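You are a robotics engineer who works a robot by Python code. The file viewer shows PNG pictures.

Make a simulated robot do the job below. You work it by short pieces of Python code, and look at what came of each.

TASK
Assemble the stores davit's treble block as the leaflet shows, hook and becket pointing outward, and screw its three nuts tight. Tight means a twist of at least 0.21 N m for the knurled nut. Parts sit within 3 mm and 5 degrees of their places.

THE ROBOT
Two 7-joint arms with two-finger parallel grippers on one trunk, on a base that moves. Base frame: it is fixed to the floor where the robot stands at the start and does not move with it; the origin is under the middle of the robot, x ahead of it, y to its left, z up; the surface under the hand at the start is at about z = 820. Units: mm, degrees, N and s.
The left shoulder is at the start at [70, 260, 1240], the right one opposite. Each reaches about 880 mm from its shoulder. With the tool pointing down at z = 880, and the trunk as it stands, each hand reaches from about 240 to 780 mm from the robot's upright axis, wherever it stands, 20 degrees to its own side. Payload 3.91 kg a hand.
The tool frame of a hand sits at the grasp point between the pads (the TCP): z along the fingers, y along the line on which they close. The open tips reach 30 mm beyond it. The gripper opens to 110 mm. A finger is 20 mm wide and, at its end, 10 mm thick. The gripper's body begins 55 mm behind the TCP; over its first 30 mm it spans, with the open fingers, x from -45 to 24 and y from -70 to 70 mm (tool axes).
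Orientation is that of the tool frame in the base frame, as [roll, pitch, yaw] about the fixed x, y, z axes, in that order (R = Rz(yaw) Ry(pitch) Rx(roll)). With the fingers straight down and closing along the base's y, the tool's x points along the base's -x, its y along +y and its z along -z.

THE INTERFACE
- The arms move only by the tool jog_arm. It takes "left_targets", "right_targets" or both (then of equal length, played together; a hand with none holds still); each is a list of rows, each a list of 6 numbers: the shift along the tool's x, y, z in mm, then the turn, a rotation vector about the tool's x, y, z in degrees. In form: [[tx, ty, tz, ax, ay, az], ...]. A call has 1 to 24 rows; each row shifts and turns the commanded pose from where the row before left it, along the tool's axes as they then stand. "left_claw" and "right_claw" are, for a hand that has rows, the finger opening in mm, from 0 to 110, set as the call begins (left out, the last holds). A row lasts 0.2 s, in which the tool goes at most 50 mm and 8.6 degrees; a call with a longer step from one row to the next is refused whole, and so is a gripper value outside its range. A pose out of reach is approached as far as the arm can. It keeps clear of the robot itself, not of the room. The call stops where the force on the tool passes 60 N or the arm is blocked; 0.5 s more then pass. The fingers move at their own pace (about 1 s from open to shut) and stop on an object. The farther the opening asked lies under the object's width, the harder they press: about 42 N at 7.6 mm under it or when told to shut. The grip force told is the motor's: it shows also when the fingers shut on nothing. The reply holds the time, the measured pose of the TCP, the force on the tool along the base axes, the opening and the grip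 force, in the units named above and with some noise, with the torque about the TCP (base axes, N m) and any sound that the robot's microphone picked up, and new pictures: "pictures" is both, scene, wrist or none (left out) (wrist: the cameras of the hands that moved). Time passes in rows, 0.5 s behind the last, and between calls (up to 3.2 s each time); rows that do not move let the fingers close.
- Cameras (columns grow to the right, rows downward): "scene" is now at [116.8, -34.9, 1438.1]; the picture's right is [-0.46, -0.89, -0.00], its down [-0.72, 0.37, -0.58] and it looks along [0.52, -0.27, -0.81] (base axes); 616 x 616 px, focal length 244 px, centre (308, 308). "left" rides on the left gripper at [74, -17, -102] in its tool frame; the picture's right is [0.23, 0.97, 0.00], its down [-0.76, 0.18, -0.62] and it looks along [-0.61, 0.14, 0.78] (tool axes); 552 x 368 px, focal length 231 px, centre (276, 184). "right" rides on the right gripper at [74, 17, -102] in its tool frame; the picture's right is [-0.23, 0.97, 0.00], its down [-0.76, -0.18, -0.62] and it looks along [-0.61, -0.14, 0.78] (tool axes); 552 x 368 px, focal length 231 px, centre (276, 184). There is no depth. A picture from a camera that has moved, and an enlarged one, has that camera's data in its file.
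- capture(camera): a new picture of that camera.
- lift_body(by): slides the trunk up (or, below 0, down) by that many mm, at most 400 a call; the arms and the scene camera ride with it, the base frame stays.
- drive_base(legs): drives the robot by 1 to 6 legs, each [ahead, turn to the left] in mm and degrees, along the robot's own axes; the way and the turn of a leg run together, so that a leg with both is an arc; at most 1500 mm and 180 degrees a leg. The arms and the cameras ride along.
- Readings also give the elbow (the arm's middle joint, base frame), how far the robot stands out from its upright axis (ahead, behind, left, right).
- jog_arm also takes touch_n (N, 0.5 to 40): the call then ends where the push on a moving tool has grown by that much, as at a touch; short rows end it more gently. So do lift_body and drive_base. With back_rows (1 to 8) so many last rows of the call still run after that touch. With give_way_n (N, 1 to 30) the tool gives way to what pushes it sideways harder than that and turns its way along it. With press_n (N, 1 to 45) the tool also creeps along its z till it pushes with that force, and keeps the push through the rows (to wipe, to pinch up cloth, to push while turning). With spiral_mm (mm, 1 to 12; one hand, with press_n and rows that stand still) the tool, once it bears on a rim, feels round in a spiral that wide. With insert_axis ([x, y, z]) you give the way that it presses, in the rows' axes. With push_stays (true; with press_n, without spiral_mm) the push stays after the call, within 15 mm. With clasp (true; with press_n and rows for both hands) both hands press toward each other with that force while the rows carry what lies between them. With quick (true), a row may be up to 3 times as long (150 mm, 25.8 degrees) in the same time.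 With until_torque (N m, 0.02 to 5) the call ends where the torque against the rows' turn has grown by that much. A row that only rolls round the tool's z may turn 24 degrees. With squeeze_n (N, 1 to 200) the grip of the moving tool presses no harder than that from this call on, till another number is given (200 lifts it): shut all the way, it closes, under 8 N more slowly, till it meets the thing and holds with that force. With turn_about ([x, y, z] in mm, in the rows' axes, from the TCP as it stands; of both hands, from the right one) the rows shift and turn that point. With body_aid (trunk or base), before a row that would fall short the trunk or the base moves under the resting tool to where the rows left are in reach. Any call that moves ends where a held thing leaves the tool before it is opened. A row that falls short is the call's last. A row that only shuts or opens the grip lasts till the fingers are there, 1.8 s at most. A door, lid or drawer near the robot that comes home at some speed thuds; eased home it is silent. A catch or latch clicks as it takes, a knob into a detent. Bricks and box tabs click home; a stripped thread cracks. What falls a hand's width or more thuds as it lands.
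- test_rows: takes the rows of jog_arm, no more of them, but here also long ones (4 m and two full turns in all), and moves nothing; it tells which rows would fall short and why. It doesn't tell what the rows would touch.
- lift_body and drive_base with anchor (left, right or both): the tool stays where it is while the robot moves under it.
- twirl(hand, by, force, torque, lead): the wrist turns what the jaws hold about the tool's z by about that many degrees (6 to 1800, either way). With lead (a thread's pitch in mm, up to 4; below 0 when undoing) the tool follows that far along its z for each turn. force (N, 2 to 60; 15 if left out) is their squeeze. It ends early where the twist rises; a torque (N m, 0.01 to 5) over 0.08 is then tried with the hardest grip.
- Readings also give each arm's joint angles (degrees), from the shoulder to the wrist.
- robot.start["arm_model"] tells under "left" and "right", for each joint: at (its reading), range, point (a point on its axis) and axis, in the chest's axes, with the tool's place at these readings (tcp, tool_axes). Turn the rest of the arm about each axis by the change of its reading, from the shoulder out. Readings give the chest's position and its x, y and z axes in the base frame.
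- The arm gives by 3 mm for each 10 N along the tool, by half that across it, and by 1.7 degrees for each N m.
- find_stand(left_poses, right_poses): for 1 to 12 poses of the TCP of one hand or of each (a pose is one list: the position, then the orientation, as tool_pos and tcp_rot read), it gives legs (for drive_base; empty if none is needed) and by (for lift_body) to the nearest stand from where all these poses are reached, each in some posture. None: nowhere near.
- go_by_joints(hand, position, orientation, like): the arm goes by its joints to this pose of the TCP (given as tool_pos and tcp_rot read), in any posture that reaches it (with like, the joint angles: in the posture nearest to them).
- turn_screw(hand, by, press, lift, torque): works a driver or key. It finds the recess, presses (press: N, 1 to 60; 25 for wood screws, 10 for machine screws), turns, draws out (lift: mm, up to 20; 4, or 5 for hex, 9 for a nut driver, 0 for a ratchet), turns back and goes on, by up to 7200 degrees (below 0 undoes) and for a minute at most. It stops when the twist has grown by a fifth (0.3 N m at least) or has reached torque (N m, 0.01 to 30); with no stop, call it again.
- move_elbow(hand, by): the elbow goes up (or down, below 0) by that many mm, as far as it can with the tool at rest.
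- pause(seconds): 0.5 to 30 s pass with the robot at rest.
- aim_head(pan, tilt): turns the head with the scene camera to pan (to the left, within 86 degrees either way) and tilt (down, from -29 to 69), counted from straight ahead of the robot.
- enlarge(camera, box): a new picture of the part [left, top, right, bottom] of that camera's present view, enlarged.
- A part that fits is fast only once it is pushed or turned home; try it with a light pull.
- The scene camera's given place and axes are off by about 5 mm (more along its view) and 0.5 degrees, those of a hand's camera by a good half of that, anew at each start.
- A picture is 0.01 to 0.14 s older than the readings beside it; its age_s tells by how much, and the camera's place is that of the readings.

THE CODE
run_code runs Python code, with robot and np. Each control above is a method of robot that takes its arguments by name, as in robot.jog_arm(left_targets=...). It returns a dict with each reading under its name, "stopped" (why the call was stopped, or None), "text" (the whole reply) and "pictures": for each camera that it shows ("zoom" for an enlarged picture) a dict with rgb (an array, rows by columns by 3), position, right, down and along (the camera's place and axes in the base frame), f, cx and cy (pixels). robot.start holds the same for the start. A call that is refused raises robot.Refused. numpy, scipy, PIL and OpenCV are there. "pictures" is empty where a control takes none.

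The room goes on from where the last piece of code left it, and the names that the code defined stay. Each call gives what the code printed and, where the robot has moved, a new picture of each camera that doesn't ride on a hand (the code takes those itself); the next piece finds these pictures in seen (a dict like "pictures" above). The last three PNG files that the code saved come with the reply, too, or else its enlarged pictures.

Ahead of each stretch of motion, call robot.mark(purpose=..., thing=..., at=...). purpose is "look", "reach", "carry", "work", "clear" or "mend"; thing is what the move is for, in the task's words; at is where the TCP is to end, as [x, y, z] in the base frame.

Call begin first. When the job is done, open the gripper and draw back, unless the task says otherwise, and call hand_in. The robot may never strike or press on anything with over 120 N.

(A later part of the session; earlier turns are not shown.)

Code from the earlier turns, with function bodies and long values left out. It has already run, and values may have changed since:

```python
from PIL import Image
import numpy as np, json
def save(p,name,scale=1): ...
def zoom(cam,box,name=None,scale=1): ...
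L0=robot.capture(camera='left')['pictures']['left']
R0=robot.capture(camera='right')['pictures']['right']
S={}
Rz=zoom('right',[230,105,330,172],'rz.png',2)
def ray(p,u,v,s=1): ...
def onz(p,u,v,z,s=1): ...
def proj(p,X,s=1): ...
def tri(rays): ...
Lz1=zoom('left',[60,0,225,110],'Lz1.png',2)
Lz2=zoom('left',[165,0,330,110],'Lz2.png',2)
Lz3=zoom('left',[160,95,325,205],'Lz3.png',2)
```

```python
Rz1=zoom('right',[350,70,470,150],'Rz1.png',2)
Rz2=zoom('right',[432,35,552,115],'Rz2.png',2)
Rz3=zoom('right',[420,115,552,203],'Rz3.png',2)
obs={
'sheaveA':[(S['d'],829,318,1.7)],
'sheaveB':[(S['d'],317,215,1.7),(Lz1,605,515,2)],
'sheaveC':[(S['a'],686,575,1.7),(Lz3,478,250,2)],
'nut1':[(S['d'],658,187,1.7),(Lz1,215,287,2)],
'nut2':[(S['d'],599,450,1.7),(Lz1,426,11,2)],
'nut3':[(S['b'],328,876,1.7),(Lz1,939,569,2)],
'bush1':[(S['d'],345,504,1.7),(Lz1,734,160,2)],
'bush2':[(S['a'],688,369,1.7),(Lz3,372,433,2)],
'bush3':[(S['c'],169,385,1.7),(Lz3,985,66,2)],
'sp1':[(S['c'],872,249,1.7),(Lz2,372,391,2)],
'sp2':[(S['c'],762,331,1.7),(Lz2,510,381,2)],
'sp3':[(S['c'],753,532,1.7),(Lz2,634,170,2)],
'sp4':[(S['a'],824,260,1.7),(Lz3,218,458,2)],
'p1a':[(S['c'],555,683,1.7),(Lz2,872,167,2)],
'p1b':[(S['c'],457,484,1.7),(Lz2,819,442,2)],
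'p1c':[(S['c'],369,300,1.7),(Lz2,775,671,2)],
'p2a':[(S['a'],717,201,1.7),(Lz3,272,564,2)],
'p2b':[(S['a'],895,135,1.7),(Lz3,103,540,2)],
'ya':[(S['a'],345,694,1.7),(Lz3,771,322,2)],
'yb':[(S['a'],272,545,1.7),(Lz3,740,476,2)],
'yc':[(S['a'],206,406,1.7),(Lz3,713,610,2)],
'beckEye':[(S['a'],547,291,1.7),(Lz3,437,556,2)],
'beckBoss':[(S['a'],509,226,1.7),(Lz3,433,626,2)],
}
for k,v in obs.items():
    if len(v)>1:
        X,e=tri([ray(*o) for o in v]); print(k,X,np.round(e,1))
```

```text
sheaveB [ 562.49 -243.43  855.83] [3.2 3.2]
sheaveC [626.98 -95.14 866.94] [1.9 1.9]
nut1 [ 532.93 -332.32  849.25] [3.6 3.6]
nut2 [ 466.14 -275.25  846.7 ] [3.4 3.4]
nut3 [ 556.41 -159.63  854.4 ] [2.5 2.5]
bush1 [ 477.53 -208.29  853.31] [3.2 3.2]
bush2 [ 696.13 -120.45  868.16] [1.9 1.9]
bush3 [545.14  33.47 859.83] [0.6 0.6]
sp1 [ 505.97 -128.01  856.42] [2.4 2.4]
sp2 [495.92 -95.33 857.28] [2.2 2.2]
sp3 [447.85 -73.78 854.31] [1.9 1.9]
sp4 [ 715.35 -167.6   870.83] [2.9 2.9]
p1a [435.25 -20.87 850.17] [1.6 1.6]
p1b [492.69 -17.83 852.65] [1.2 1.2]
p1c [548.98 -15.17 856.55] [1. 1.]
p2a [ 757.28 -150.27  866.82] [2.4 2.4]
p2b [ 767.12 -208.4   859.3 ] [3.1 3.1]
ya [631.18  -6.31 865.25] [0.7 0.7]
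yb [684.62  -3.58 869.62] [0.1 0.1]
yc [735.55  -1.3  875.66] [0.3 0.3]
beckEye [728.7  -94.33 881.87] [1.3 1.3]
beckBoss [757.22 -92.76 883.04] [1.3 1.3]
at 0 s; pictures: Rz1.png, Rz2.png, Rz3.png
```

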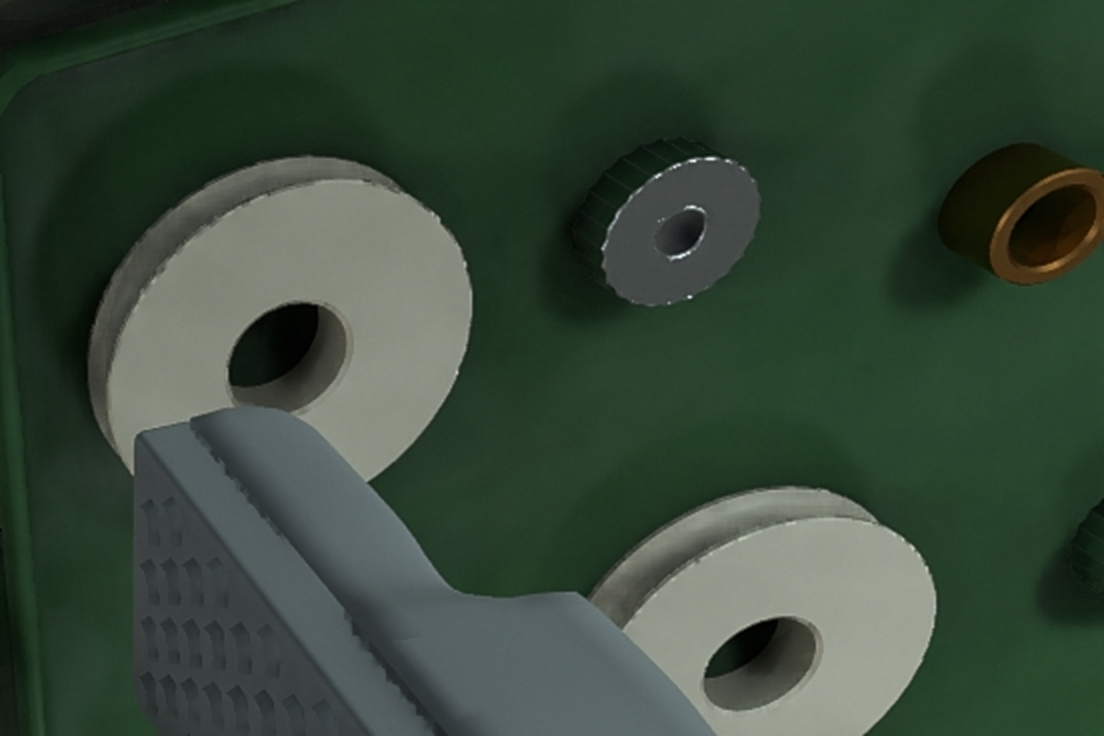

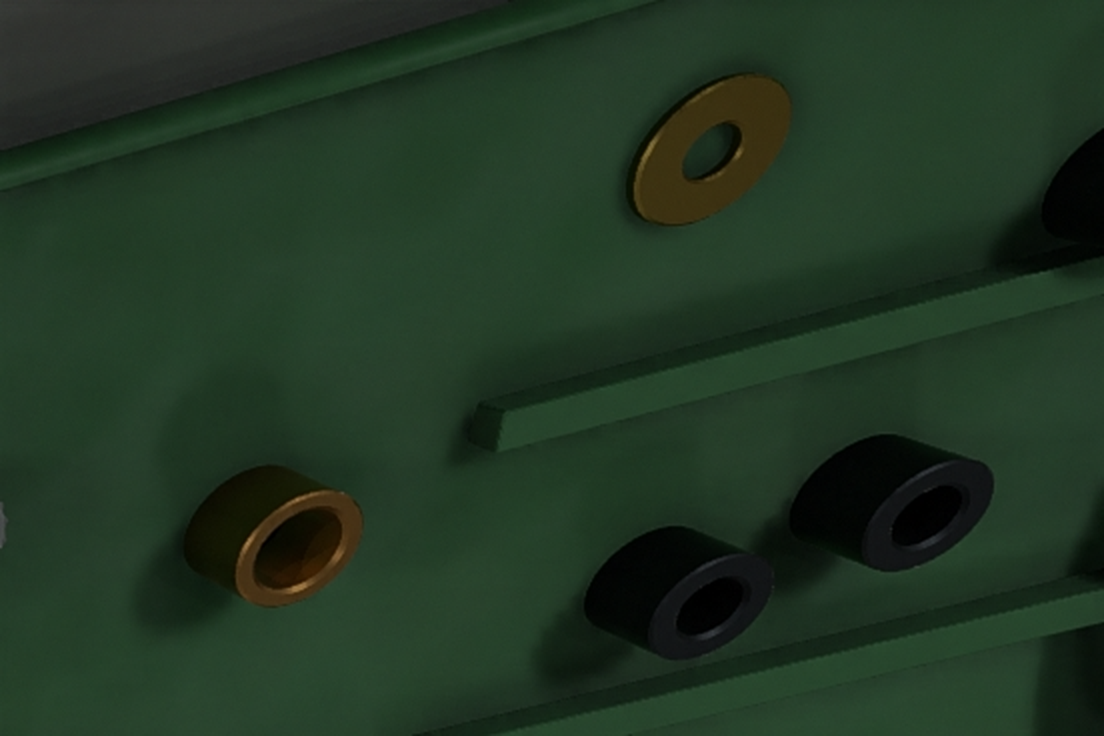

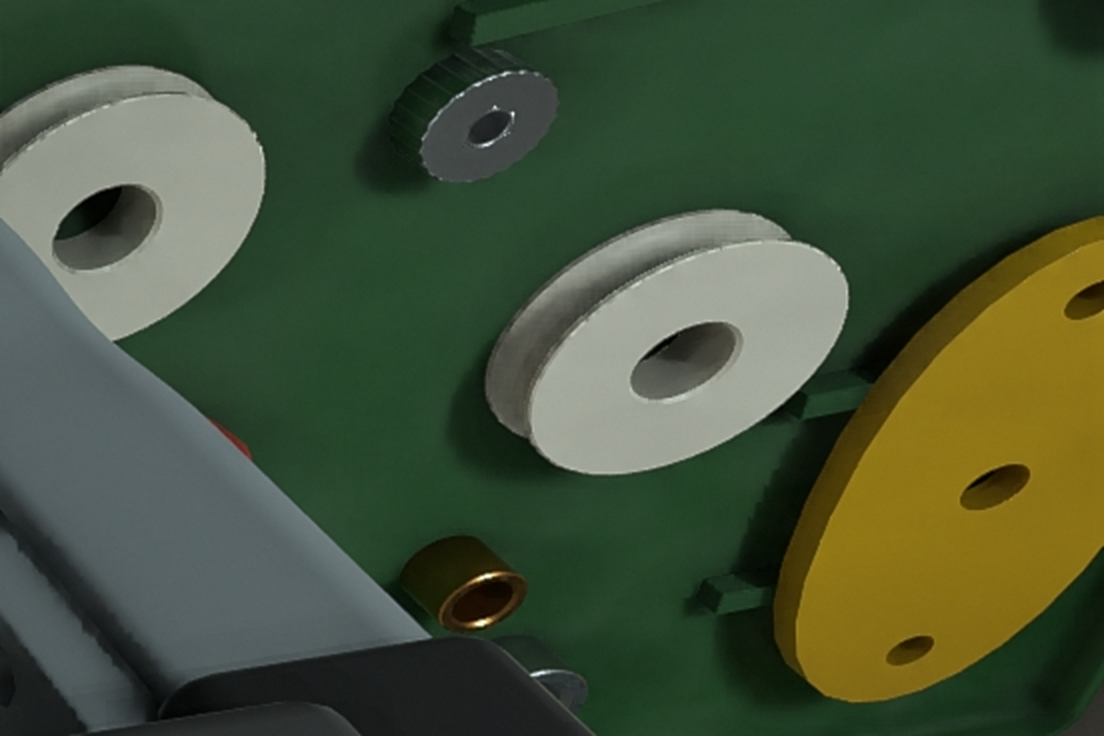

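```python
from scipy.spatial.transform import Rotation as Rot
from scipy.optimize import least_squares
for p in S.values(): p['cam']='scene'
for p in (Lz1,Lz2,Lz3,L0): p['cam']='left'
for p in (Rz,Rz1,Rz2,Rz3,R0): p['cam']='right'
def add(k,*o): obs.setdefault(k,[]).append(o)
add('sheaveA',Rz1,289,357,2);add('sheaveB',Rz1,762,664,2);add('sheaveC',Rz3,686,362,2)
add('nut2',Rz1,681,232,2);add('nut3',Rz3,491,127,2);add('bush1',Rz2,300,548,2);add('bush2',Rz3,482,600,2)
add('sp1',Rz2,711,606,2);add('sp2',Rz2,928,516,2);add('yb',Rz3,995,487,2);add('yc',Rz3,910,650,2)
add('w3',Rz2,712,150,2);add('w3',S['d'],207,797,1.7)
for k,a,b in [('tA',(373,326),(940,650)),('tB',(652,293),(571,625)),('tC',(926,258),(194,597))]:
    add(k,S['e'],*a,1.7); add(k,Rz,*b,2)
add('w1',S['b'],565,171,1.7);add('w2',S['b'],658,278,1.7);add('hookBoss',S['b'],517,464,1.7);add('p2c',S['b'],369,246,1.7)
add('w1',L0,221,287,2) if False else None
zg={'sheave':['sheaveA','sheaveB','sheaveC'],'nut':['nut1','nut2','nut3'],'bush':['bush1','bush2','bush3','sp1','sp2','sp3','sp4','beckBoss','hookBoss'],
'p1':['p1a','p1b','p1c'],'p2':['p2a','p2b','p2c'],'y':['ya','yb','yc'],'t':['tA','tB','tC'],'w':['w1','w2']}
CAL={c:np.zeros(7) for c in ('scene','left','right')}
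def corr(p,cal=None):
    c=(cal or CAL)[p['cam']]
    R=np.stack([p['right'],p['down'],p['along']],1)
    U,_,Vt=np.linalg.svd(R);R=U@Vt
    R2=R@Rot.from_rotvec(np.radians(c[3:6])).as_matrix()
    return dict(position=np.array(p['position'])+R@c[:3],right=R2[:,0],down=R2[:,1],along=R2[:,2],f=p['f']*(1+c[6]),cx=p['cx'],cy=p['cy'],rgb=p.get('rgb'),cam=p['cam'])
F0={'scene':244.5,'left':231,'right':231}
PT={}
def BA(obs,zg,zprior={},verbose=True,fs=1e-4):
    keys=list(obs)
    x0=[np.concatenate([CAL[c] for c in ('scene','left','right')])]
    for k in keys:
        if k in PT: X=PT[k]
        elif len(obs[k])>1: X=tri([ray(*o) for o in obs[k]])[0]
        else: X=onz(obs[k][0][0],obs[k][0][1],obs[k][0][2],850,obs[k][0][3])
        x0.append(X)
    x0=np.concatenate(x0)
    def res(x,det=False):
        cal={c:x[7*i:7*i+7] for i,c in enumerate(('scene','left','right'))}
        P={k:x[21+3*i:24+3*i] for i,k in enumerate(keys)}
        r=[];cache={};D=[]
        for k in keys:
            for p,u,v,s in obs[k]:
                if id(p) not in cache: cache[id(p)]=corr(p,cal)
                q=cache[id(p)]
                e=(proj(q,P[k])-np.array([u,v])/s)/p['f']*np.linalg.norm(P[k]-q['position'])
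                r+=list(e/0.3); D.append((k,p['cam'],e))
        for g,ks in zg.items():
            zs=np.array([P[k][2] for k in ks if k in P]); r+=list((zs-zs.mean())/0.2)
        for k,(z,sg) in zprior.items(): r.append((P[k][2]-z)/sg)
        r+=list(cal['scene']/np.array([3,3,6,.35,.35,.35,fs]))
        for c in('left','right'): r+=list(cal[c]/np.array([1.7,1.7,3,.2,.2,.2,fs]))
        return (cal,P,D) if det else np.array(r)
    sol=least_squares(res,x0,x_scale='jac')
    cal,P,D=res(sol.x,True)
    CAL.update(cal);PT.update(P)
    if verbose:
        print('cost',sol.cost)
        for c in cal: print(c,np.round(cal[c],3),cal[c][6])
        for k in keys: print(k,P[k],[(c[0],round(float(np.linalg.norm(e)),2)) for kk,c,e in D if kk==k])
BA(obs,zg,{'w1':(840,10)},fs=0.01)
```

```text
cost 22.894587233570455
scene [-2.93  2.12  0.24 -0.21  0.11  0.06  0.  ] 0.003578272900951074
left [-1.55  0.94 -2.87 -0.1   0.04 -0.05  0.01] 0.0051774806181593075
right [ 0.27 -0.98  1.13 -0.04  0.18 -0.    0.  ] 0.00067520693683655
sheaveA [ 473.86 -350.91  843.44] [('s', 0.34), ('r', 0.33)]
sheaveB [ 567.78 -246.96  843.57] [('s', 0.23), ('l', 0.14), ('r', 0.19)]
sheaveC [641.81 -96.81 843.44] [('s', 0.17), ('l', 0.38), ('r', 0.13)]
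nut1 [ 536.18 -336.18  839.85] [('s', 0.5), ('l', 0.26)]
nut2 [ 467.56 -277.05  839.62] [('s', 0.19), ('l', 0.41), ('r', 0.56)]
nut3 [ 562.79 -161.9   839.81] [('s', 0.07), ('l', 0.22), ('r', 0.18)]
bush1 [ 480.11 -210.22  843.71] [('s', 0.32), ('l', 0.19), ('r', 0.11)]
bush2 [ 715.21 -123.48  843.56] [('s', 0.65), ('l', 0.27), ('r', 0.22)]
bush3 [552.23  36.59 843.68] [('s', 0.1), ('l', 0.1)]
sp1 [ 510.32 -129.22  843.67] [('s', 0.03), ('l', 0.03), ('r', 0.02)]
sp2 [500.49 -95.88 843.72] [('s', 0.1), ('l', 0.35), ('r', 0.28)]
sp3 [450.14 -73.6  843.66] [('s', 0.06), ('l', 0.05)]
sp4 [ 737.45 -173.39  843.68] [('s', 0.33), ('l', 0.29)]
p1a [437.25 -19.64 839.55] [('s', 0.12), ('l', 0.1)]
p1b [496.85 -16.44 839.54] [('s', 0.14), ('l', 0.13)]
p1c [556.54 -13.48 839.56] [('s', 0.08), ('l', 0.07)]
p2a [ 787.94 -156.57  832.89] [('s', 0.06), ('l', 0.05)]
p2b [ 790.61 -215.86  832.88] [('s', 0.05), ('l', 0.04)]
ya [645.73  -3.89 842.32] [('s', 0.13), ('l', 0.15)]
yb [705.33  -0.67 842.27] [('s', 0.16), ('l', 0.1), ('r', 0.06)]
yc [764.83   2.37 842.37] [('s', 0.08), ('l', 0.2), ('r', 0.07)]
beckEye [759.01 -97.1  847.35] [('s', 0.18), ('l', 0.18)]
beckBoss [794.47 -95.92 843.67] [('s', 0.1), ('l', 0.1)]
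w3 [ 428.87 -146.84  828.59] [('r', 0.04), ('s', 0.07)]
tA [ 513.95 -486.79  918.97] [('s', 0.29), ('r', 0.21)]
tB [ 495.5  -543.37  919.06] [('s', 0.34), ('r', 0.37)]
tC [ 477.17 -600.11  919.14] [('s', 0.27), ('r', 0.27)]
w1 [ 789.05 -342.99  840.  ] [('s', 0.0)]
w2 [ 730.   -346.03  840.  ] [('s', 0.0)]
hookBoss [ 673.59 -270.51  843.67] [('s', 0.0)]
p2c [ 793.01 -275.41  832.89] [('s', 0.0)]
at 0 s; pictures: none, as the robot has not moved
```

```python
import cv2
def ortho(p,z,x0,x1,y0,y1,res=8,grid=10,name=None,gain=1.0):
    q=corr(p)
    xs=np.arange(x1,x0,-1/res)-0.5/res; ys=np.arange(y1,y0,-1/res)-0.5/res
    X,Y=np.meshgrid(xs,ys,indexing='ij'); P=np.stack([X,Y,np.full_like(X,z)],-1)
    uv=proj(q,P).astype(np.float32)-0.5
    im=cv2.remap(np.asarray(p['rgb']).astype(np.uint8),uv[...,0],uv[...,1],cv2.INTER_CUBIC)
    im=np.clip(im.astype(float)*gain,0,255).astype(np.uint8)
    if grid:
        for x in np.arange(np.ceil(x0/grid)*grid,x1,grid):
            r=int(round((x1-x)*res)); cv2.line(im,(0,r),(12,r),(255,255,0),1); cv2.putText(im,str(int(x)),(14,r+4),0,0.4,(255,255,0),1)
            for y in np.arange(np.ceil(y0/grid)*grid,y1,grid):
                c=int(round((y1-y)*res)); cv2.drawMarker(im,(c,r),(0,255,255),0,5,1)
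        for y in np.arange(np.ceil(y0/grid)*grid,y1,grid):
            c=int(round((y1-y)*res)); cv2.line(im,(c,0),(c,12),(255,255,0),1); cv2.putText(im,str(int(y)),(c-16,24),0,0.4,(255,255,0),1)
    if name: Image.fromarray(im).save(name)
    return im
def Z(p,u,v,z,s): return onz(corr(p),u,v,z,s)
def dia(p,a,b,z,s): return np.linalg.norm(Z(p,*a,z,s)-Z(p,*b,z,s))
print('sheave OD',dia(S['d'],(188,218),(445,218),843.5,1.7),'ID',dia(S['d'],(274,216),(359,216),843.5,1.7))
print('bush OD',dia(S['d'],(301,504),(389,504),843.5,1.7),'ID',dia(S['d'],(315,504),(376,504),843.5,1.7))
print('nut OD',dia(S['d'],(542,452),(656,452),839.7,1.7),'ID',dia(S['d'],(583,451),(615,451),839.7,1.7))
print('washer OD',dia(S['d'],(157,797),(258,797),828.6,1.7),'ID',dia(S['d'],(189,797),(226,797),828.6,1.7))
print('spacer OD',dia(S['c'],(719,333),(806,333),843.5,1.7),'ID',dia(S['c'],(739,331),(785,331),843.5,1.7))
print('stud thread',dia(Rz,(545,620),(596,620),917,2),'stud',dia(Rz,(212,338),(264,338),832,2),'mid',dia(Rz,(523,360),(597,360),832,2))
def zalong(p,u,v,s,xy):
    o,d=ray(corr(p),u,v,s); t=((np.array(xy)-o[:2])@d[:2])/(d[:2]@d[:2]); return (o+t*d)[2]
def zfront(p,u,v,s,c,r):
    q=corr(p); dv=q['position'][:2]-c[:2]; dv/=np.linalg.norm(dv); return zalong(p,u,v,s,c[:2]+dv*r)
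print('bush bottom',zfront(S['d'],344,575,1.7,PT['bush1'],11.5),'sheave bottom',zfront(S['d'],317,353,1.7,PT['sheaveB'],35),'nut bottom',zfront(S['d'],590,524,1.7,PT['nut2'],15))
print('stud base',[zfront(S['e'],u,v,1.7,PT[k],r) for k,u,v,r in[('tA',279,637,5),('tB',529,611,7),('tC',779,572,5)]])
print('thread base',[zfront(S['e'],u,v,1.7,PT[k],r) for k,u,v,r in[('tA',351,398,4),('tB',626,364,4),('tC',892,333,4)]], zfront(S['e'],617,389,1.7,PT['tB'],7))
ortho(S['b'],843.6,620,720,-300,-170,8,name='o1.png',gain=1.5)
ortho(S['a'],843.6,690,830,-200,-60,7,name='o2.png',gain=1.5)
ortho(S['e'],831,420,570,-630,-450,6,name='o3.png',gain=1.3);
```

```text
sheave OD 69.53622688015342 ID 23.01057481426636
bush OD 22.130956911679906 ID 15.340781811232114
nut OD 29.232944374444802 ID 8.207789777871373
washer OD 24.28151079675058 ID 8.895206923826066
spacer OD 21.245227867901175 ID 11.23848855795202
stud thread 8.116152237085338 stud 9.54443041016997 mid 13.677323078326461
bush bottom 828.9459820860751 sheave bottom 828.2643335707945 nut bottom 827.7062323038059
stud base [np.float64(831.1700220505641), np.float64(830.8919946627736), np.float64(830.7286211127548)]
thread base [np.float64(902.2963381753726), np.float64(902.6983157302883), np.float64(901.9315941547411)] 898.2710815037744
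at 0 s; pictures: o1.png, o2.png, o3.png
```

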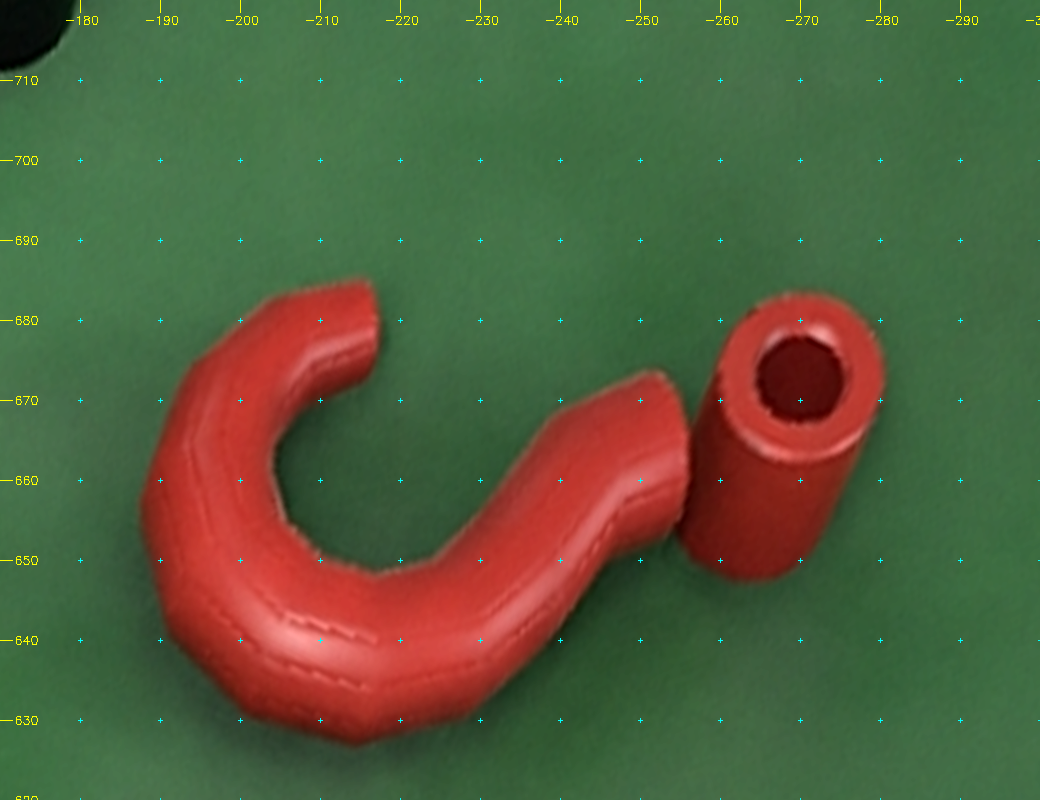

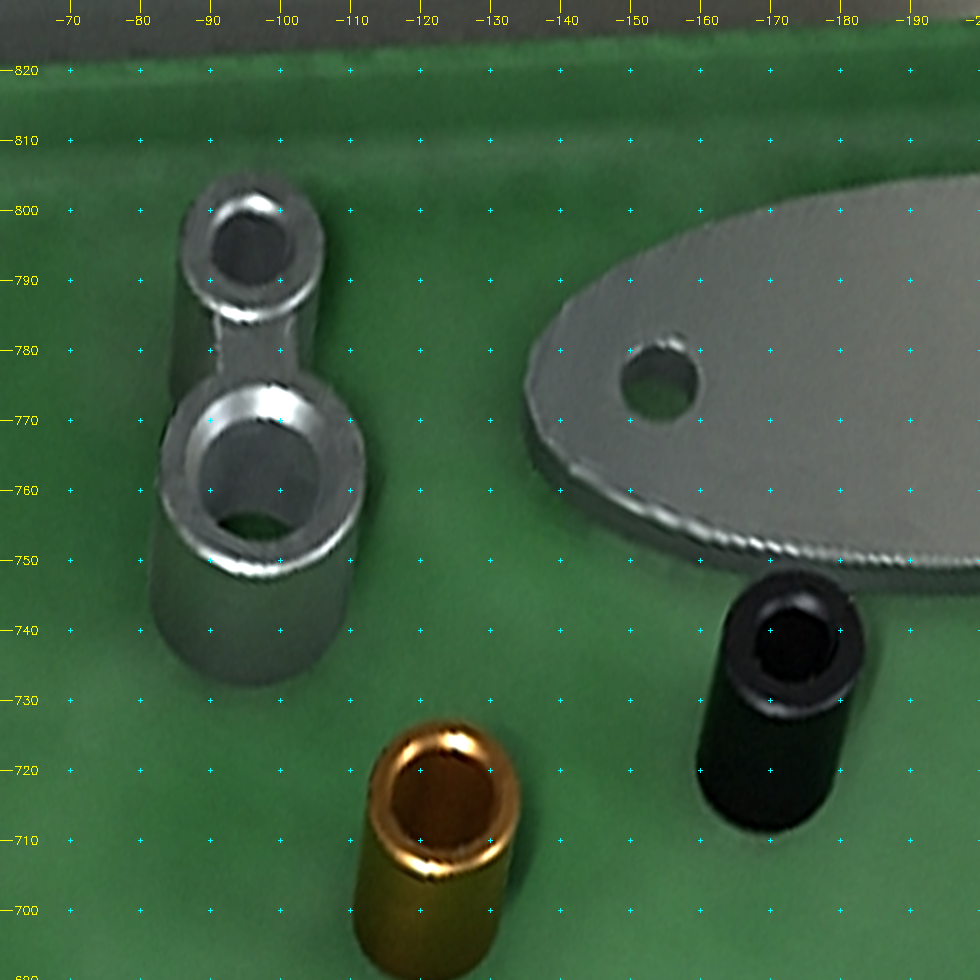

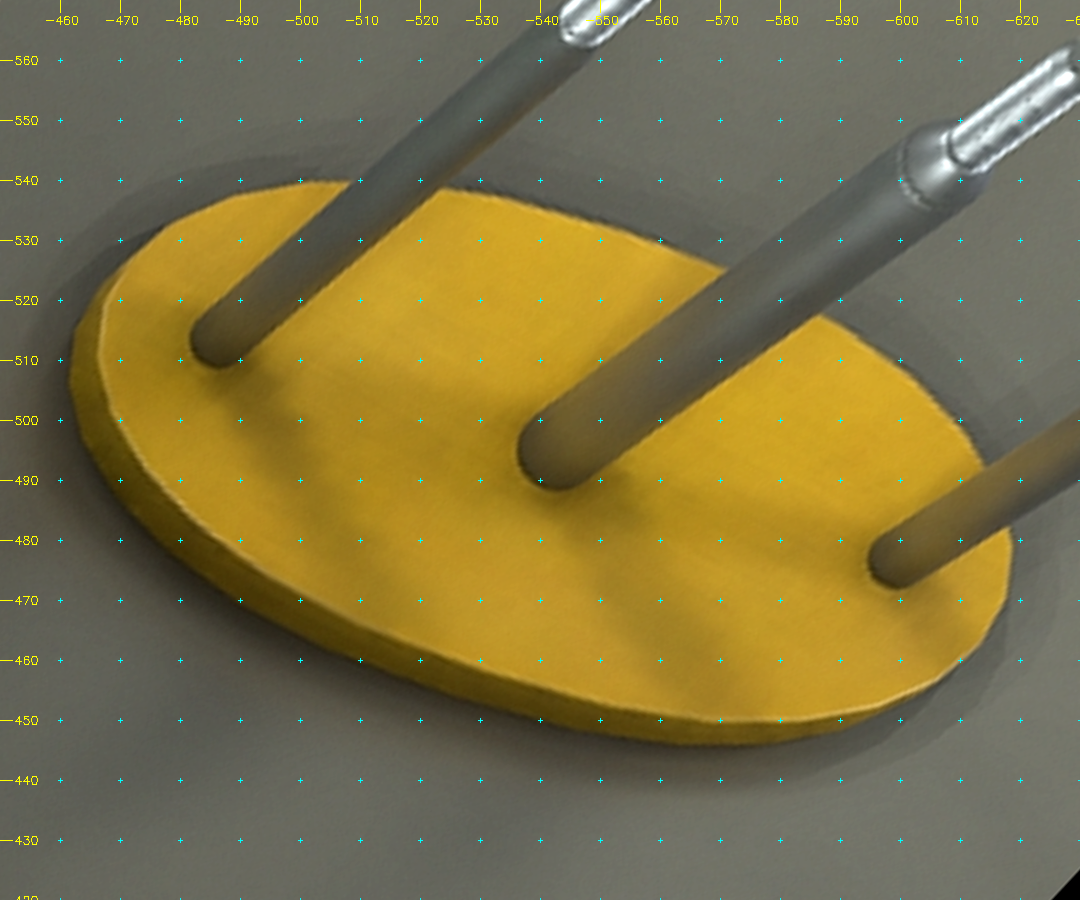

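```python
def pose(x,y,z,psi): return [float(x),float(y),float(z),180.,0.,float((180+psi+180)%360-180)]
P_=[pose(510,-129,865,72),pose(737,-173,865,72),pose(552,37,865,85),pose(497,-16,865,3),pose(790,-216,858,92),pose(705,0,865,3),pose(790,-96,865,2),pose(789,-343,865,3),pose(429,-147,857,72),pose(477,-600,870,72),pose(477,-600,980,72),pose(790,-96,980,2)]
r=robot.find_stand(right_poses=P_); print(r['text'])
for p in P_:
    print(p,robot.find_stand(right_poses=[p])['text'][:200])
sc=robot.start['pictures']['scene']; sc['cam']='scene'
print('towel',[Z(sc,u,v,830,1) for u,v in[(384,215),(440,254),(493,230)]])
print('leaflet foot',[Z(sc,u,v,823,1) for u,v in[(257,241),(347,210)]])
ortho(sc,827,330,900,-760,200,1.1,grid=50,name='o1.png',gain=1.3)
ortho(S['a'],834,600,830,-70,90,4,name='o2.png',gain=1.5)
ortho(S['c'],834,400,620,-170,70,4,name='o3.png',gain=1.5);
```

```text
legs: [[225.0, 0.0], [0.0, 15.0]]
by: 100.0
[510.0, -129.0, 865.0, 180.0, 0.0, -108.0] legs: []
by: 100.0
[737.0, -173.0, 865.0, 180.0, 0.0, -108.0] legs: [[0.0, 26.6], [167.7, 0.0], [0.0, -26.6]]
by: 0.0
[552.0, 37.0, 865.0, 180.0, 0.0, -95.0] legs: [[0.0, 15.0]]
by: 0.0
[497.0, -16.0, 865.0, 180.0, 0.0, -177.0] legs: [[0.0, -90.0], [-75.0, 0.0], [0.0, 90.0]]
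by: 100.0
[790.0, -216.0, 858.0, 180.0, 0.0, -88.0] legs: [[225.0, 0.0]]
by: 0.0
[705.0, 0.0, 865.0, 180.0, 0.0, -177.0] legs: [[0.0, 26.6], [167.7, 0.0], [0.0, -26.6]]
by: 0.0
[790.0, -96.0, 865.0, 180.0, 0.0, -178.0] legs: [[225.0, 0.0]]
by: 0.0
[789.0, -343.0, 865.0, 180.0, 0.0, -177.0] legs: [[225.0, 0.0]]
by: 0.0
[429.0, -147.0, 857.0, 180.0, 0.0, -108.0] legs: []
by: 0.0
[477.0, -600.0, 870.0, 180.0, 0.0, -108.0] legs: []
by: -100.0
[477.0, -600.0, 980.0, 180.0, 0.0, -108.0] legs: []
by: 0.0
[790.0, -96.0, 980.0, 180.0, 0.0, -178.0] legs: [[0.0, 18.4], [237.2, 0.0], [0.0, -18.4]]
by: 0.0
towel [array([ 777.67, -734.4 ,  830.  ]), array([ 493.59, -766.02,  830.  ]), array([  499.49, -1053.31,   830.  ])]
leaflet foot [array([ 874.67, -207.69,  823.  ]), array([ 888.  , -623.73,  823.  ])]
at 0 s; pictures: scene, o1.png, o2.png, o3.png
```

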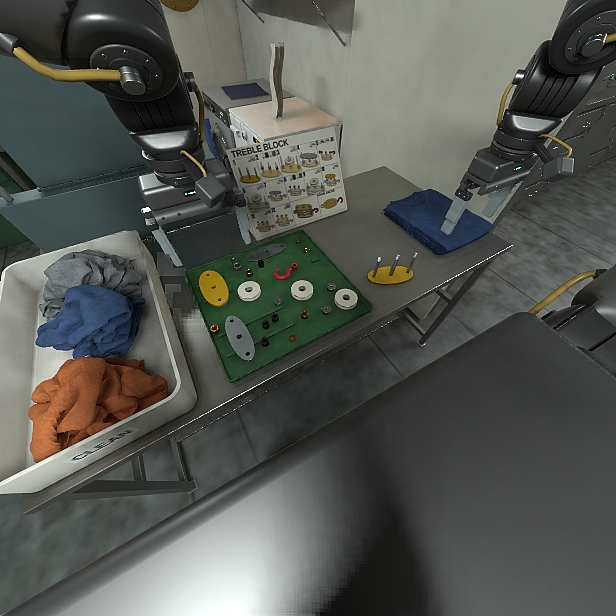

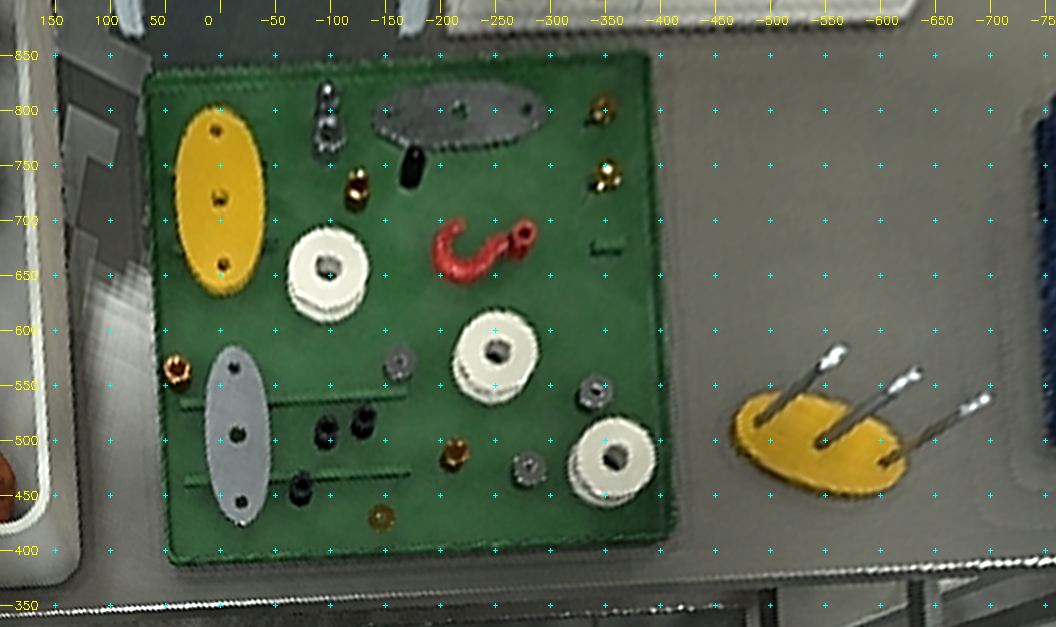

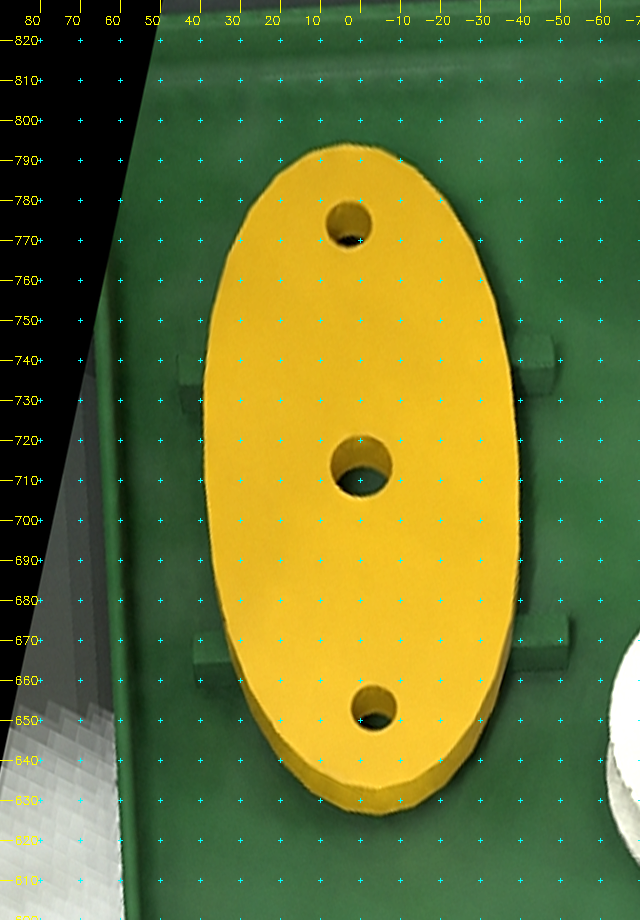

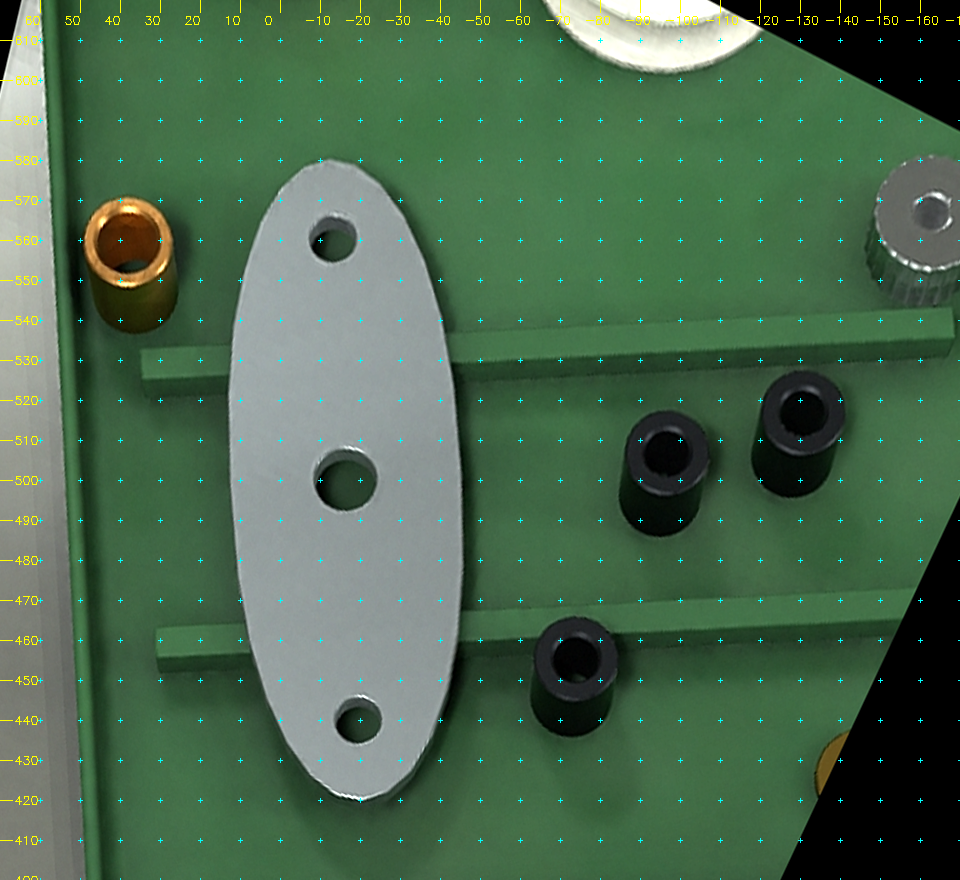

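```python
zl=zoom('scene',[10,370,270,630-14],'a1.png',1.5); zl['cam']='scene'
zr=zoom('scene',[330,220,530,420],'a2.png',1.5); zr['cam']='scene'
ortho(sc,0,200,1200,-1500,700,0.5,grid=100,name='a3.png',gain=1.6);
for u,v in[(192,488),(178,440),(150,487),(135,455),(423,343),(405,312),(460,295)]: print(u,v,Z(sc,u,v,0,1))
```

```text
192 488 [354.11 460.93   0.  ]
178 440 [591.65 481.42   0.  ]
150 487 [449.8  636.12   0.  ]
135 455 [622.73 686.1    0.  ]
423 343 [  430.8  -1044.14     0.  ]
405 312 [  677.26 -1103.86     0.  ]
460 295 [  607.66 -1572.23     0.  ]
at 0 s; pictures: a1.png, a2.png, a3.png
```

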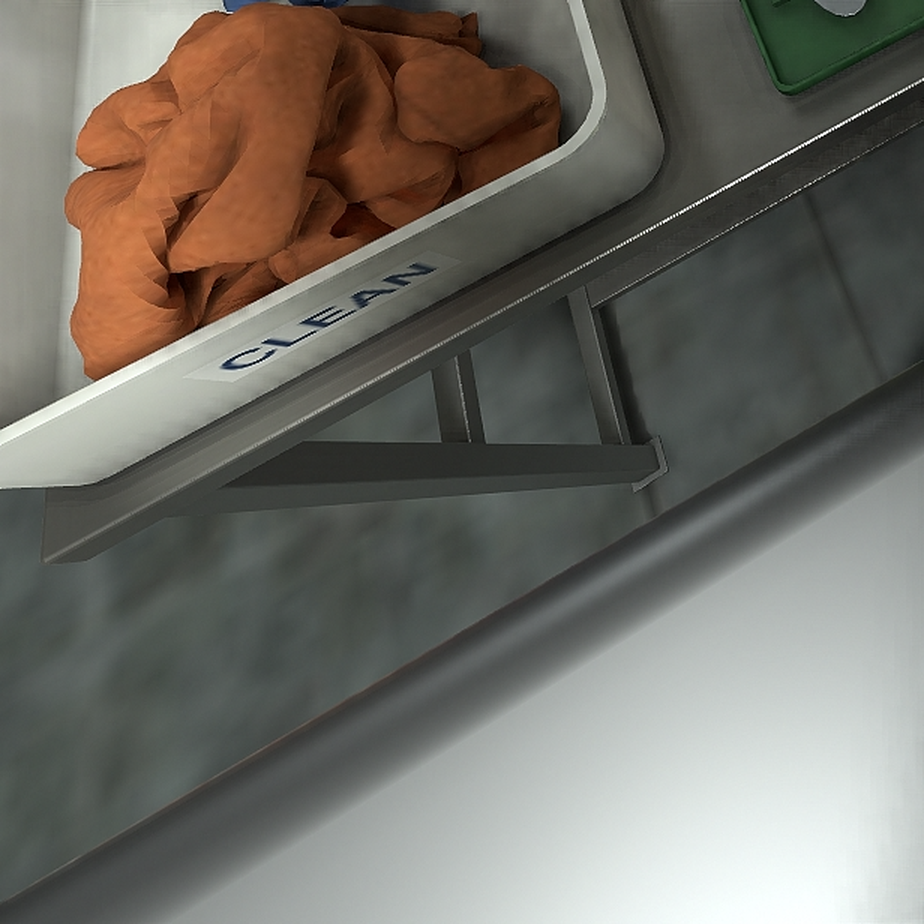

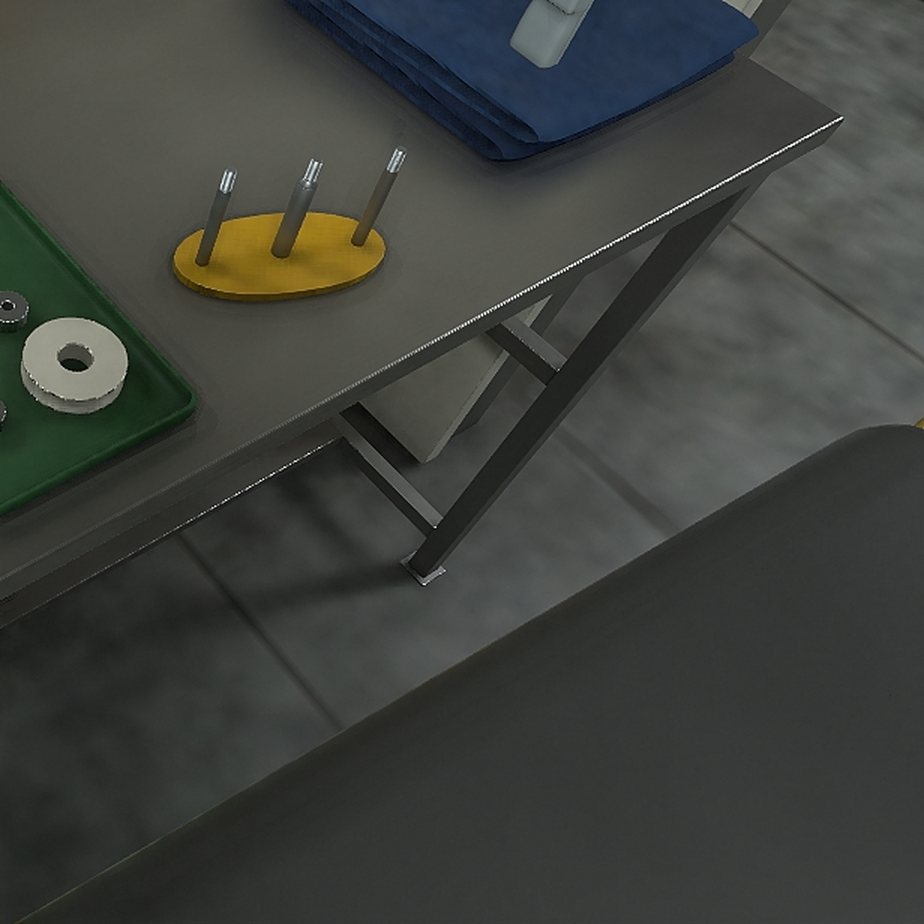

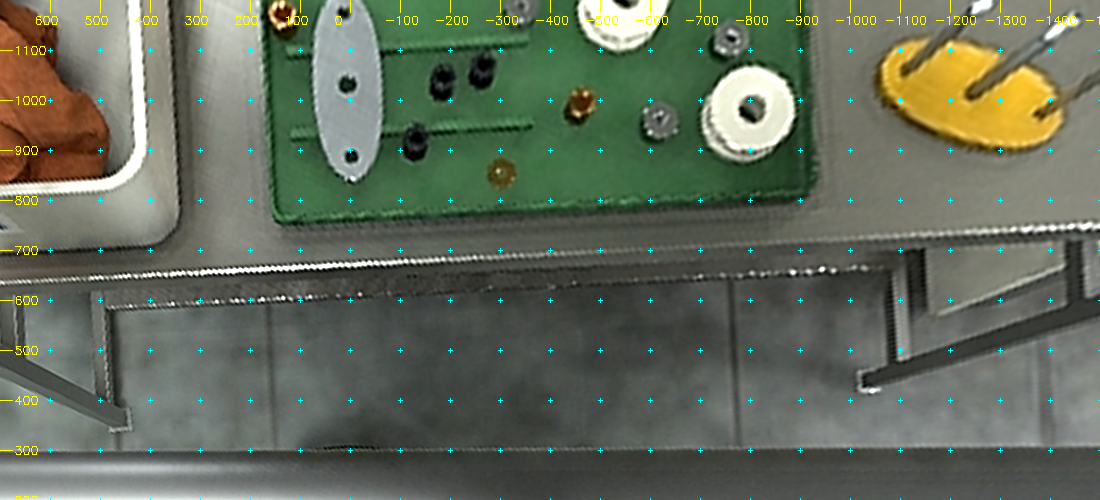

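```python
AM=robot.start['arm_model']
def fk(hand,q,full=False):
    m=AM[hand]; R=np.eye(3); t=np.zeros(3); pts=[];axs=[]
    for i in range(7):
        a=np.array(m['axis'][i]);a=a/np.linalg.norm(a);p=np.array(m['point'][i])
        pts.append(R@p+t);axs.append(R@a)
        Ri=Rot.from_rotvec(a*np.radians(q[i]-m['at'][i])).as_matrix()
        t=R@(p-Ri@p)+t; R=R@Ri
    P=R@np.array(m['tcp'])+t; Rt=R@np.array(m['tool_axes']).T
    return (P,Rt,np.array(pts),np.array(axs)) if full else (P,Rt)
def Rpsi(psi): return Rot.from_euler('z',psi,degrees=True).as_matrix()@np.diag([-1.,1,-1])
def ik(hand,P,Rt,q0,it=80,margin=3):
    q=np.array(q0,float); rg=np.array(AM[hand]['range']); lo=rg[:,0]+margin; hi=rg[:,1]-margin
    for k in range(it):
        p,R,pts,axs=fk(hand,q,True)
        e=np.concatenate([P-p,200*Rot.from_matrix(Rt@R.T).as_rotvec()])
        if np.linalg.norm(e)<0.05: break
        J=np.concatenate([np.cross(axs,p-pts).T,200*axs.T])
        w=np.ones(7)
        for _ in range(3):
            Jw=J*w; dq=np.degrees(w*(Jw.T@np.linalg.solve(Jw@Jw.T+25*np.eye(6),e)))
            bad=((q<=lo+1e-6)&(dq<0))|((q>=hi-1e-6)&(dq>0))
            if not bad.any(): break
            w[bad]=0
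        dq*=min(1,12/np.abs(dq).max()); q=np.clip(q+dq,lo,hi)
    return q,np.linalg.norm(e)
T={'sp1':(510,-129,865,72),'sp4':(737,-173,865,72),'bush3':(552,37,865,85),'p1':(497,-16,865,3),'p2':(790,-216,858,92),'y':(705,0,865,3),'beck':(780,-96,865,2),'w1':(789,-343,865,3),'w3':(429,-147,857,72),'C':(477,-600,870,72),'Cup':(477,-600,980,72),'beckup':(780,-96,930,2),'sp3':(450,-74,865,72),'shA':(474,-351,865,72)}
qs=np.array(AM['right']['at'])
def ev(dx,dy,h,dz,show=False):
    Rb=Rot.from_euler('z',h,degrees=True).as_matrix(); bad=[]
    for k,(x,y,z,psi) in T.items():
        P=Rb.T@(np.array([x-dx,y-dy,z-1240.5-dz])); 
        q,e=ik('right',P,Rb.T@Rpsi(psi),[60,70,60,80,-50,30,60])
        if e>0.5:
            q2,e2=ik('right',P,Rb.T@Rpsi(psi),qs)
            if e2<e:q,e=q2,e2
        if show: print(k,np.round(q),round(e,1),np.round(fk('right',q,True)[2][3]))
        if e>0.5: bad.append((k,round(e)))
    return bad
for dx in(110,150):
  for h in(0,15):
    for dz in(0,-80,-160): print(dx,h,dz,ev(dx,0,h,dz))
```

```text
110 0 0 [('sp1', 138), ('bush3', 251), ('p1', 210), ('y', 259), ('beck', 229), ('w3', 130), ('beckup', 198), ('sp3', 171), ('shA', 18)]
110 0 -80 [('sp1', 95), ('bush3', 216), ('p1', 173), ('y', 221), ('beck', 192), ('w1', 90), ('w3', 90), ('beckup', 169), ('sp3', 130)]
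110 0 -160 [('sp1', 68), ('sp4', 103), ('bush3', 186), ('p1', 153), ('p2', 111), ('y', 194), ('beck', 165), ('w1', 65), ('w3', 66), ('beckup', 153), ('sp3', 104)]
110 15 0 [('sp1', 76), ('sp4', 76), ('bush3', 173), ('p1', 148), ('p2', 84), ('y', 160), ('beck', 127), ('w1', 50), ('w3', 95), ('beckup', 91), ('sp3', 119)]
110 15 -80 [('sp1', 34), ('sp4', 31), ('bush3', 133), ('p1', 123), ('p2', 38), ('y', 120), ('beck', 84), ('w1', 1), ('w3', 70), ('beckup', 62), ('sp3', 82), ('shA', 12)]
110 15 -160 [('sp1', 14), ('sp4', 6), ('bush3', 104), ('p1', 131), ('p2', 12), ('y', 95), ('beck', 59), ('w3', 71), ('beckup', 65), ('sp3', 63), ('shA', 27)]
150 0 0 [('sp1', 136), ('sp4', 155), ('bush3', 248), ('p1', 210), ('y', 248), ('beck', 213), ('w3', 138), ('beckup', 181), ('sp3', 174), ('shA', 18)]
150 0 -80 [('sp1', 93), ('sp4', 112), ('bush3', 211), ('p1', 174), ('p2', 118), ('y', 209), ('beck', 175), ('w1', 67), ('w3', 103), ('beckup', 152), ('sp3', 137), ('shA', 5)]
150 0 -160 [('sp1', 67), ('sp4', 86), ('bush3', 184), ('p1', 157), ('p2', 90), ('y', 181), ('beck', 148), ('w1', 42), ('w3', 85), ('beckup', 134), ('sp3', 112), ('shA', 19)]
150 15 0 [('sp1', 84), ('sp4', 64), ('bush3', 175), ('p1', 155), ('p2', 68), ('y', 154), ('beck', 113), ('w1', 32), ('w3', 115), ('beckup', 77), ('sp3', 134), ('shA', 4)]
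150 15 -80 [('sp1', 49), ('sp4', 19), ('bush3', 136), ('p1', 131), ('p2', 21), ('y', 115), ('beck', 71), ('w3', 97), ('beckup', 49), ('sp3', 103), ('shA', 36)]
150 15 -160 [('sp1', 41), ('bush3', 107), ('p1', 139), ('y', 93), ('beck', 45), ('w3', 100), ('beckup', 37), ('sp3', 88), ('shA', 52)]
at 0 s; pictures: none, as the robot has not moved
```

```python
for h in('right','left'):
    P,R,pts,axs=fk(h,np.zeros(7),True); print(h,P,'\n',R,'\n',pts,'\n',axs)
rng=np.random.default_rng(0)
def sols(hand,P,Rt,n=40):
    rg=np.array(AM[hand]['range']); out=[]
    for i in range(n):
        q0=rg[:,0]+rng.random(7)*(rg[:,1]-rg[:,0]); q,e=ik(hand,P,Rt,q0,it=50,margin=1)
        if e<0.5: out.append(q)
    return out
for k in('sp1','bush3','beck','C'):
    x,y,z,psi=T[k]
    s=sols('right',np.array([x-150,y,z-1240.5+50]),Rpsi(psi),60)
    print(k)
    for q in sorted(s,key=lambda q:q[0])[::max(1,len(s)//7)]: print('  ',np.round(q),np.round(fk('right',q,True)[2][3]))
```

```text
right [  69.92 -259.93 -877.87] 
 [[-1. -0. -0.]
 [-0.  1. -0.]
 [ 0. -0. -1.]] 
 [[  69.8  -187.5     0.1 ]
 [  69.8  -259.8     0.2 ]
 [  69.87 -259.78 -113.3 ]
 [ 100.89 -259.85 -378.19]
 [  69.85 -259.92 -610.29]
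 [  69.93 -259.91 -687.87]
 [  69.95 -259.93 -742.87]] 
 [[ 0. -1.  0.]
 [-1. -0. -0.]
 [ 0. -0. -1.]
 [ 0. -1.  0.]
 [-1. -0. -0.]
 [ 0. -1.  0.]
 [-0. -0. -1.]]
left [  70.02  260.1  -878.12] 
 [[-1. -0.  0.]
 [-0.  1. -0.]
 [-0. -0. -1.]] 
 [[  69.8   188.1     0.  ]
 [  69.82  260.5    -0.04]
 [  69.78  260.49 -113.57]
 [ 100.83  260.39 -378.51]
 [  69.95  260.31 -610.63]
 [  69.9   260.26 -688.12]
 [  69.93  260.22 -743.12]] 
 [[ 0. -1.  0.]
 [ 1. -0.  0.]
 [-0.  0.  1.]
 [ 0. -1.  0.]
 [ 1.  0.  0.]
 [ 0. -1.  0.]
 [-0.  0.  1.]]
code12:25: RuntimeWarning: divide by zero encountered in scalar divide
  dq*=min(1,12/np.abs(dq).max()); q=np.clip(q+dq,lo,hi)
sp1
   [  89.   17. -104.  131.  -80.  -10.  131.] [ 440. -343.  -13.]
   [  91.   17. -106.  131.  -77.  -10.  131.] [ 441. -341.   -3.]
   [  91.   17. -107.  131.  -77.  -10.  131.] [ 441. -340.   -1.]
   [  99.   14. -118.  131.  -65.  -10.  131.] [ 442. -322.   44.]
   [ 116.   -2. -146.  131.  -30.   -9.  132.] [ 419. -228.  145.]
bush3
   [ 86.  -6. -98. 100. -83.  -5. 110.] [ 442. -191.  -27.]
   [ 86.  -6. -98. 100. -83.  -5. 110.] [ 442. -191.  -27.]
   [  93.   -7. -106.  101.  -73.   -0.  113.] [ 441. -183.   10.]
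   [  96.   -8. -110.  102.  -69.    1.  114.] [ 440. -179.   26.]
   [  98.   -9. -113.  102.  -64.    3.  115.] [ 437. -173.   41.]
   [ 103.  -11. -120.  103.  -55.    6.  118.] [ 429. -159.   70.]
   [ 107.  -13. -124.  104.  -50.    7.  120.] [ 422. -148.   87.]
beck
   [ 86.   2. -96.  48. -83.   1. 134.] [ 448. -241.  -30.]
   [ 86.   2. -96.  48. -83.   1. 134.] [ 448. -240.  -30.]
   [ 86.   2. -96.  48. -83.   1. 134.] [ 448. -240.  -30.]
   [ 86.   2. -96.  48. -83.   1. 135.] [ 448. -241.  -29.]
   [ 86.   2. -97.  49. -82.   2. 135.] [ 448. -241.  -27.]
   [  88.    2. -101.   50.  -80.    5.  137.] [ 448. -241.  -22.]
   [  95.    0. -120.   57.  -66.   20.  148.] [ 448. -236.   15.]
   [  97.   -0. -127.   60.  -60.   24.  153.] [ 447. -232.   29.]
   [  99.   -2. -133.   62.  -54.   27.  157.] [ 446. -227.   40.]
C
   [-54. 146. -43. 110.  19.  10.  61.] [ 327. -490.  157.]
   [-21.  91.   8. 106. -77.  -3.  34.] [ 103. -638.    0.]
   [ 10.  89. -21. 106. -80.  -3.  34.] [ 101. -638.   -9.]
   [ 86.  90. -97. 106. -79.  -3.  34.] [ 101. -638.   -6.]
   [ 87.  16.  99. 105.  83.  -5.  77.] [ 425. -391.  -22.]
   [ 97.  18. 109. 107.  68.   1.  74.] [ 419. -404.   36.]
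   [113.  25. 124. 109.  43.   7.  68.] [ 384. -441.  112.]
   [135.  43. 146. 111.  -1.  10.  55.] [ 274. -532.  169.]
at 0 s; pictures: none, as the robot has not moved
```

```python
def best(hand,P,Rt,seeds):
    rg=np.array(AM[hand]['range']); bestm=-99;bq=None
    for q0 in seeds:
        q,e=ik(hand,P,Rt,q0,it=40,margin=0.5)
        if e>0.5: continue
        # walk the null space
        for sgn in(1,-1):
            qq=q.copy(); prev=None
            for k in range(25):
                m=np.minimum(qq-rg[:,0],rg[:,1]-qq)[:6].min()
                if m>bestm: bestm,bq=m,qq.copy()
                p,R,pts,axs=fk(hand,qq,True); J=np.concatenate([np.cross(axs,p-pts).T,200*axs.T])
                n=np.linalg.svd(J)[2][-1]
                if prev is None: n=n*sgn
                elif n@prev<0: n=-n
                prev=n
                q2,e=ik(hand,P,Rt,qq+6*n,it=5,margin=0.5)
                if e>0.5 or np.abs(q2-qq).max()<1: break
                qq=q2
        break
    return bestm,bq
import warnings; warnings.filterwarnings('ignore')
import time; t0=time.time()
for dz in(-380,-260):
  print('tcp z rel. shoulder',dz)
  ys=np.arange(500,-401,-100)
  print('     ',' '.join('%4d'%y for y in ys))
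  for x in(620,580,540,480,400,320,260,200):
    row=[]
    for y in ys:
        m,q=best('right',np.array([70+x,-260+y,dz]),Rpsi(72),[[100,10,-115,90,-60,10,110],[120,50,-130,80,-60,20,70]])
        row.append('%4d'%m if m>-50 else '   .')
    print('%4d '%x,' '.join(row))
print(time.time()-t0)
```

```text
tcp z rel. shoulder -380
       500  400  300  200  100    0 -100 -200 -300 -400
 620     .    .    .    .    3   14    5    .    .    .
 580     .    .    .   11   21   21   21   20    .    .
 540     .    .    .   19   22   24   23   22   19    .
 480     .    .   10   23   24   23   23   23   23   13
 400     .    .   14   24   23   23   23   22   22   22
 320     .    0   13   24   21   18   21   21   21   21
 260     .    .   10   20   11    7   11   20   20   20
 200     .    .    6   11    2    .    1   11   26   35
tcp z rel. shoulder -260
       500  400  300  200  100    0 -100 -200 -300 -400
 620     .    .    .    .   13   14   12    .    .    .
 580     .    .    .   14   18   18   16   14    .    .
 540     .    .    3   20   20   19   18   16   11    .
 480     .    .   12   22   23   20   17   16   14   10
 400     .    0   15   25   23   21   16   14   10    9
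 320     .    1   15   21   12    8   12   10    5    4
 260     .    .   12   10    1    .    .    5    .    .
 200     .    .    7    2    .    .    .    .   17   32
3.994743585586548
at 0 s; pictures: none, as the robot has not moved
```

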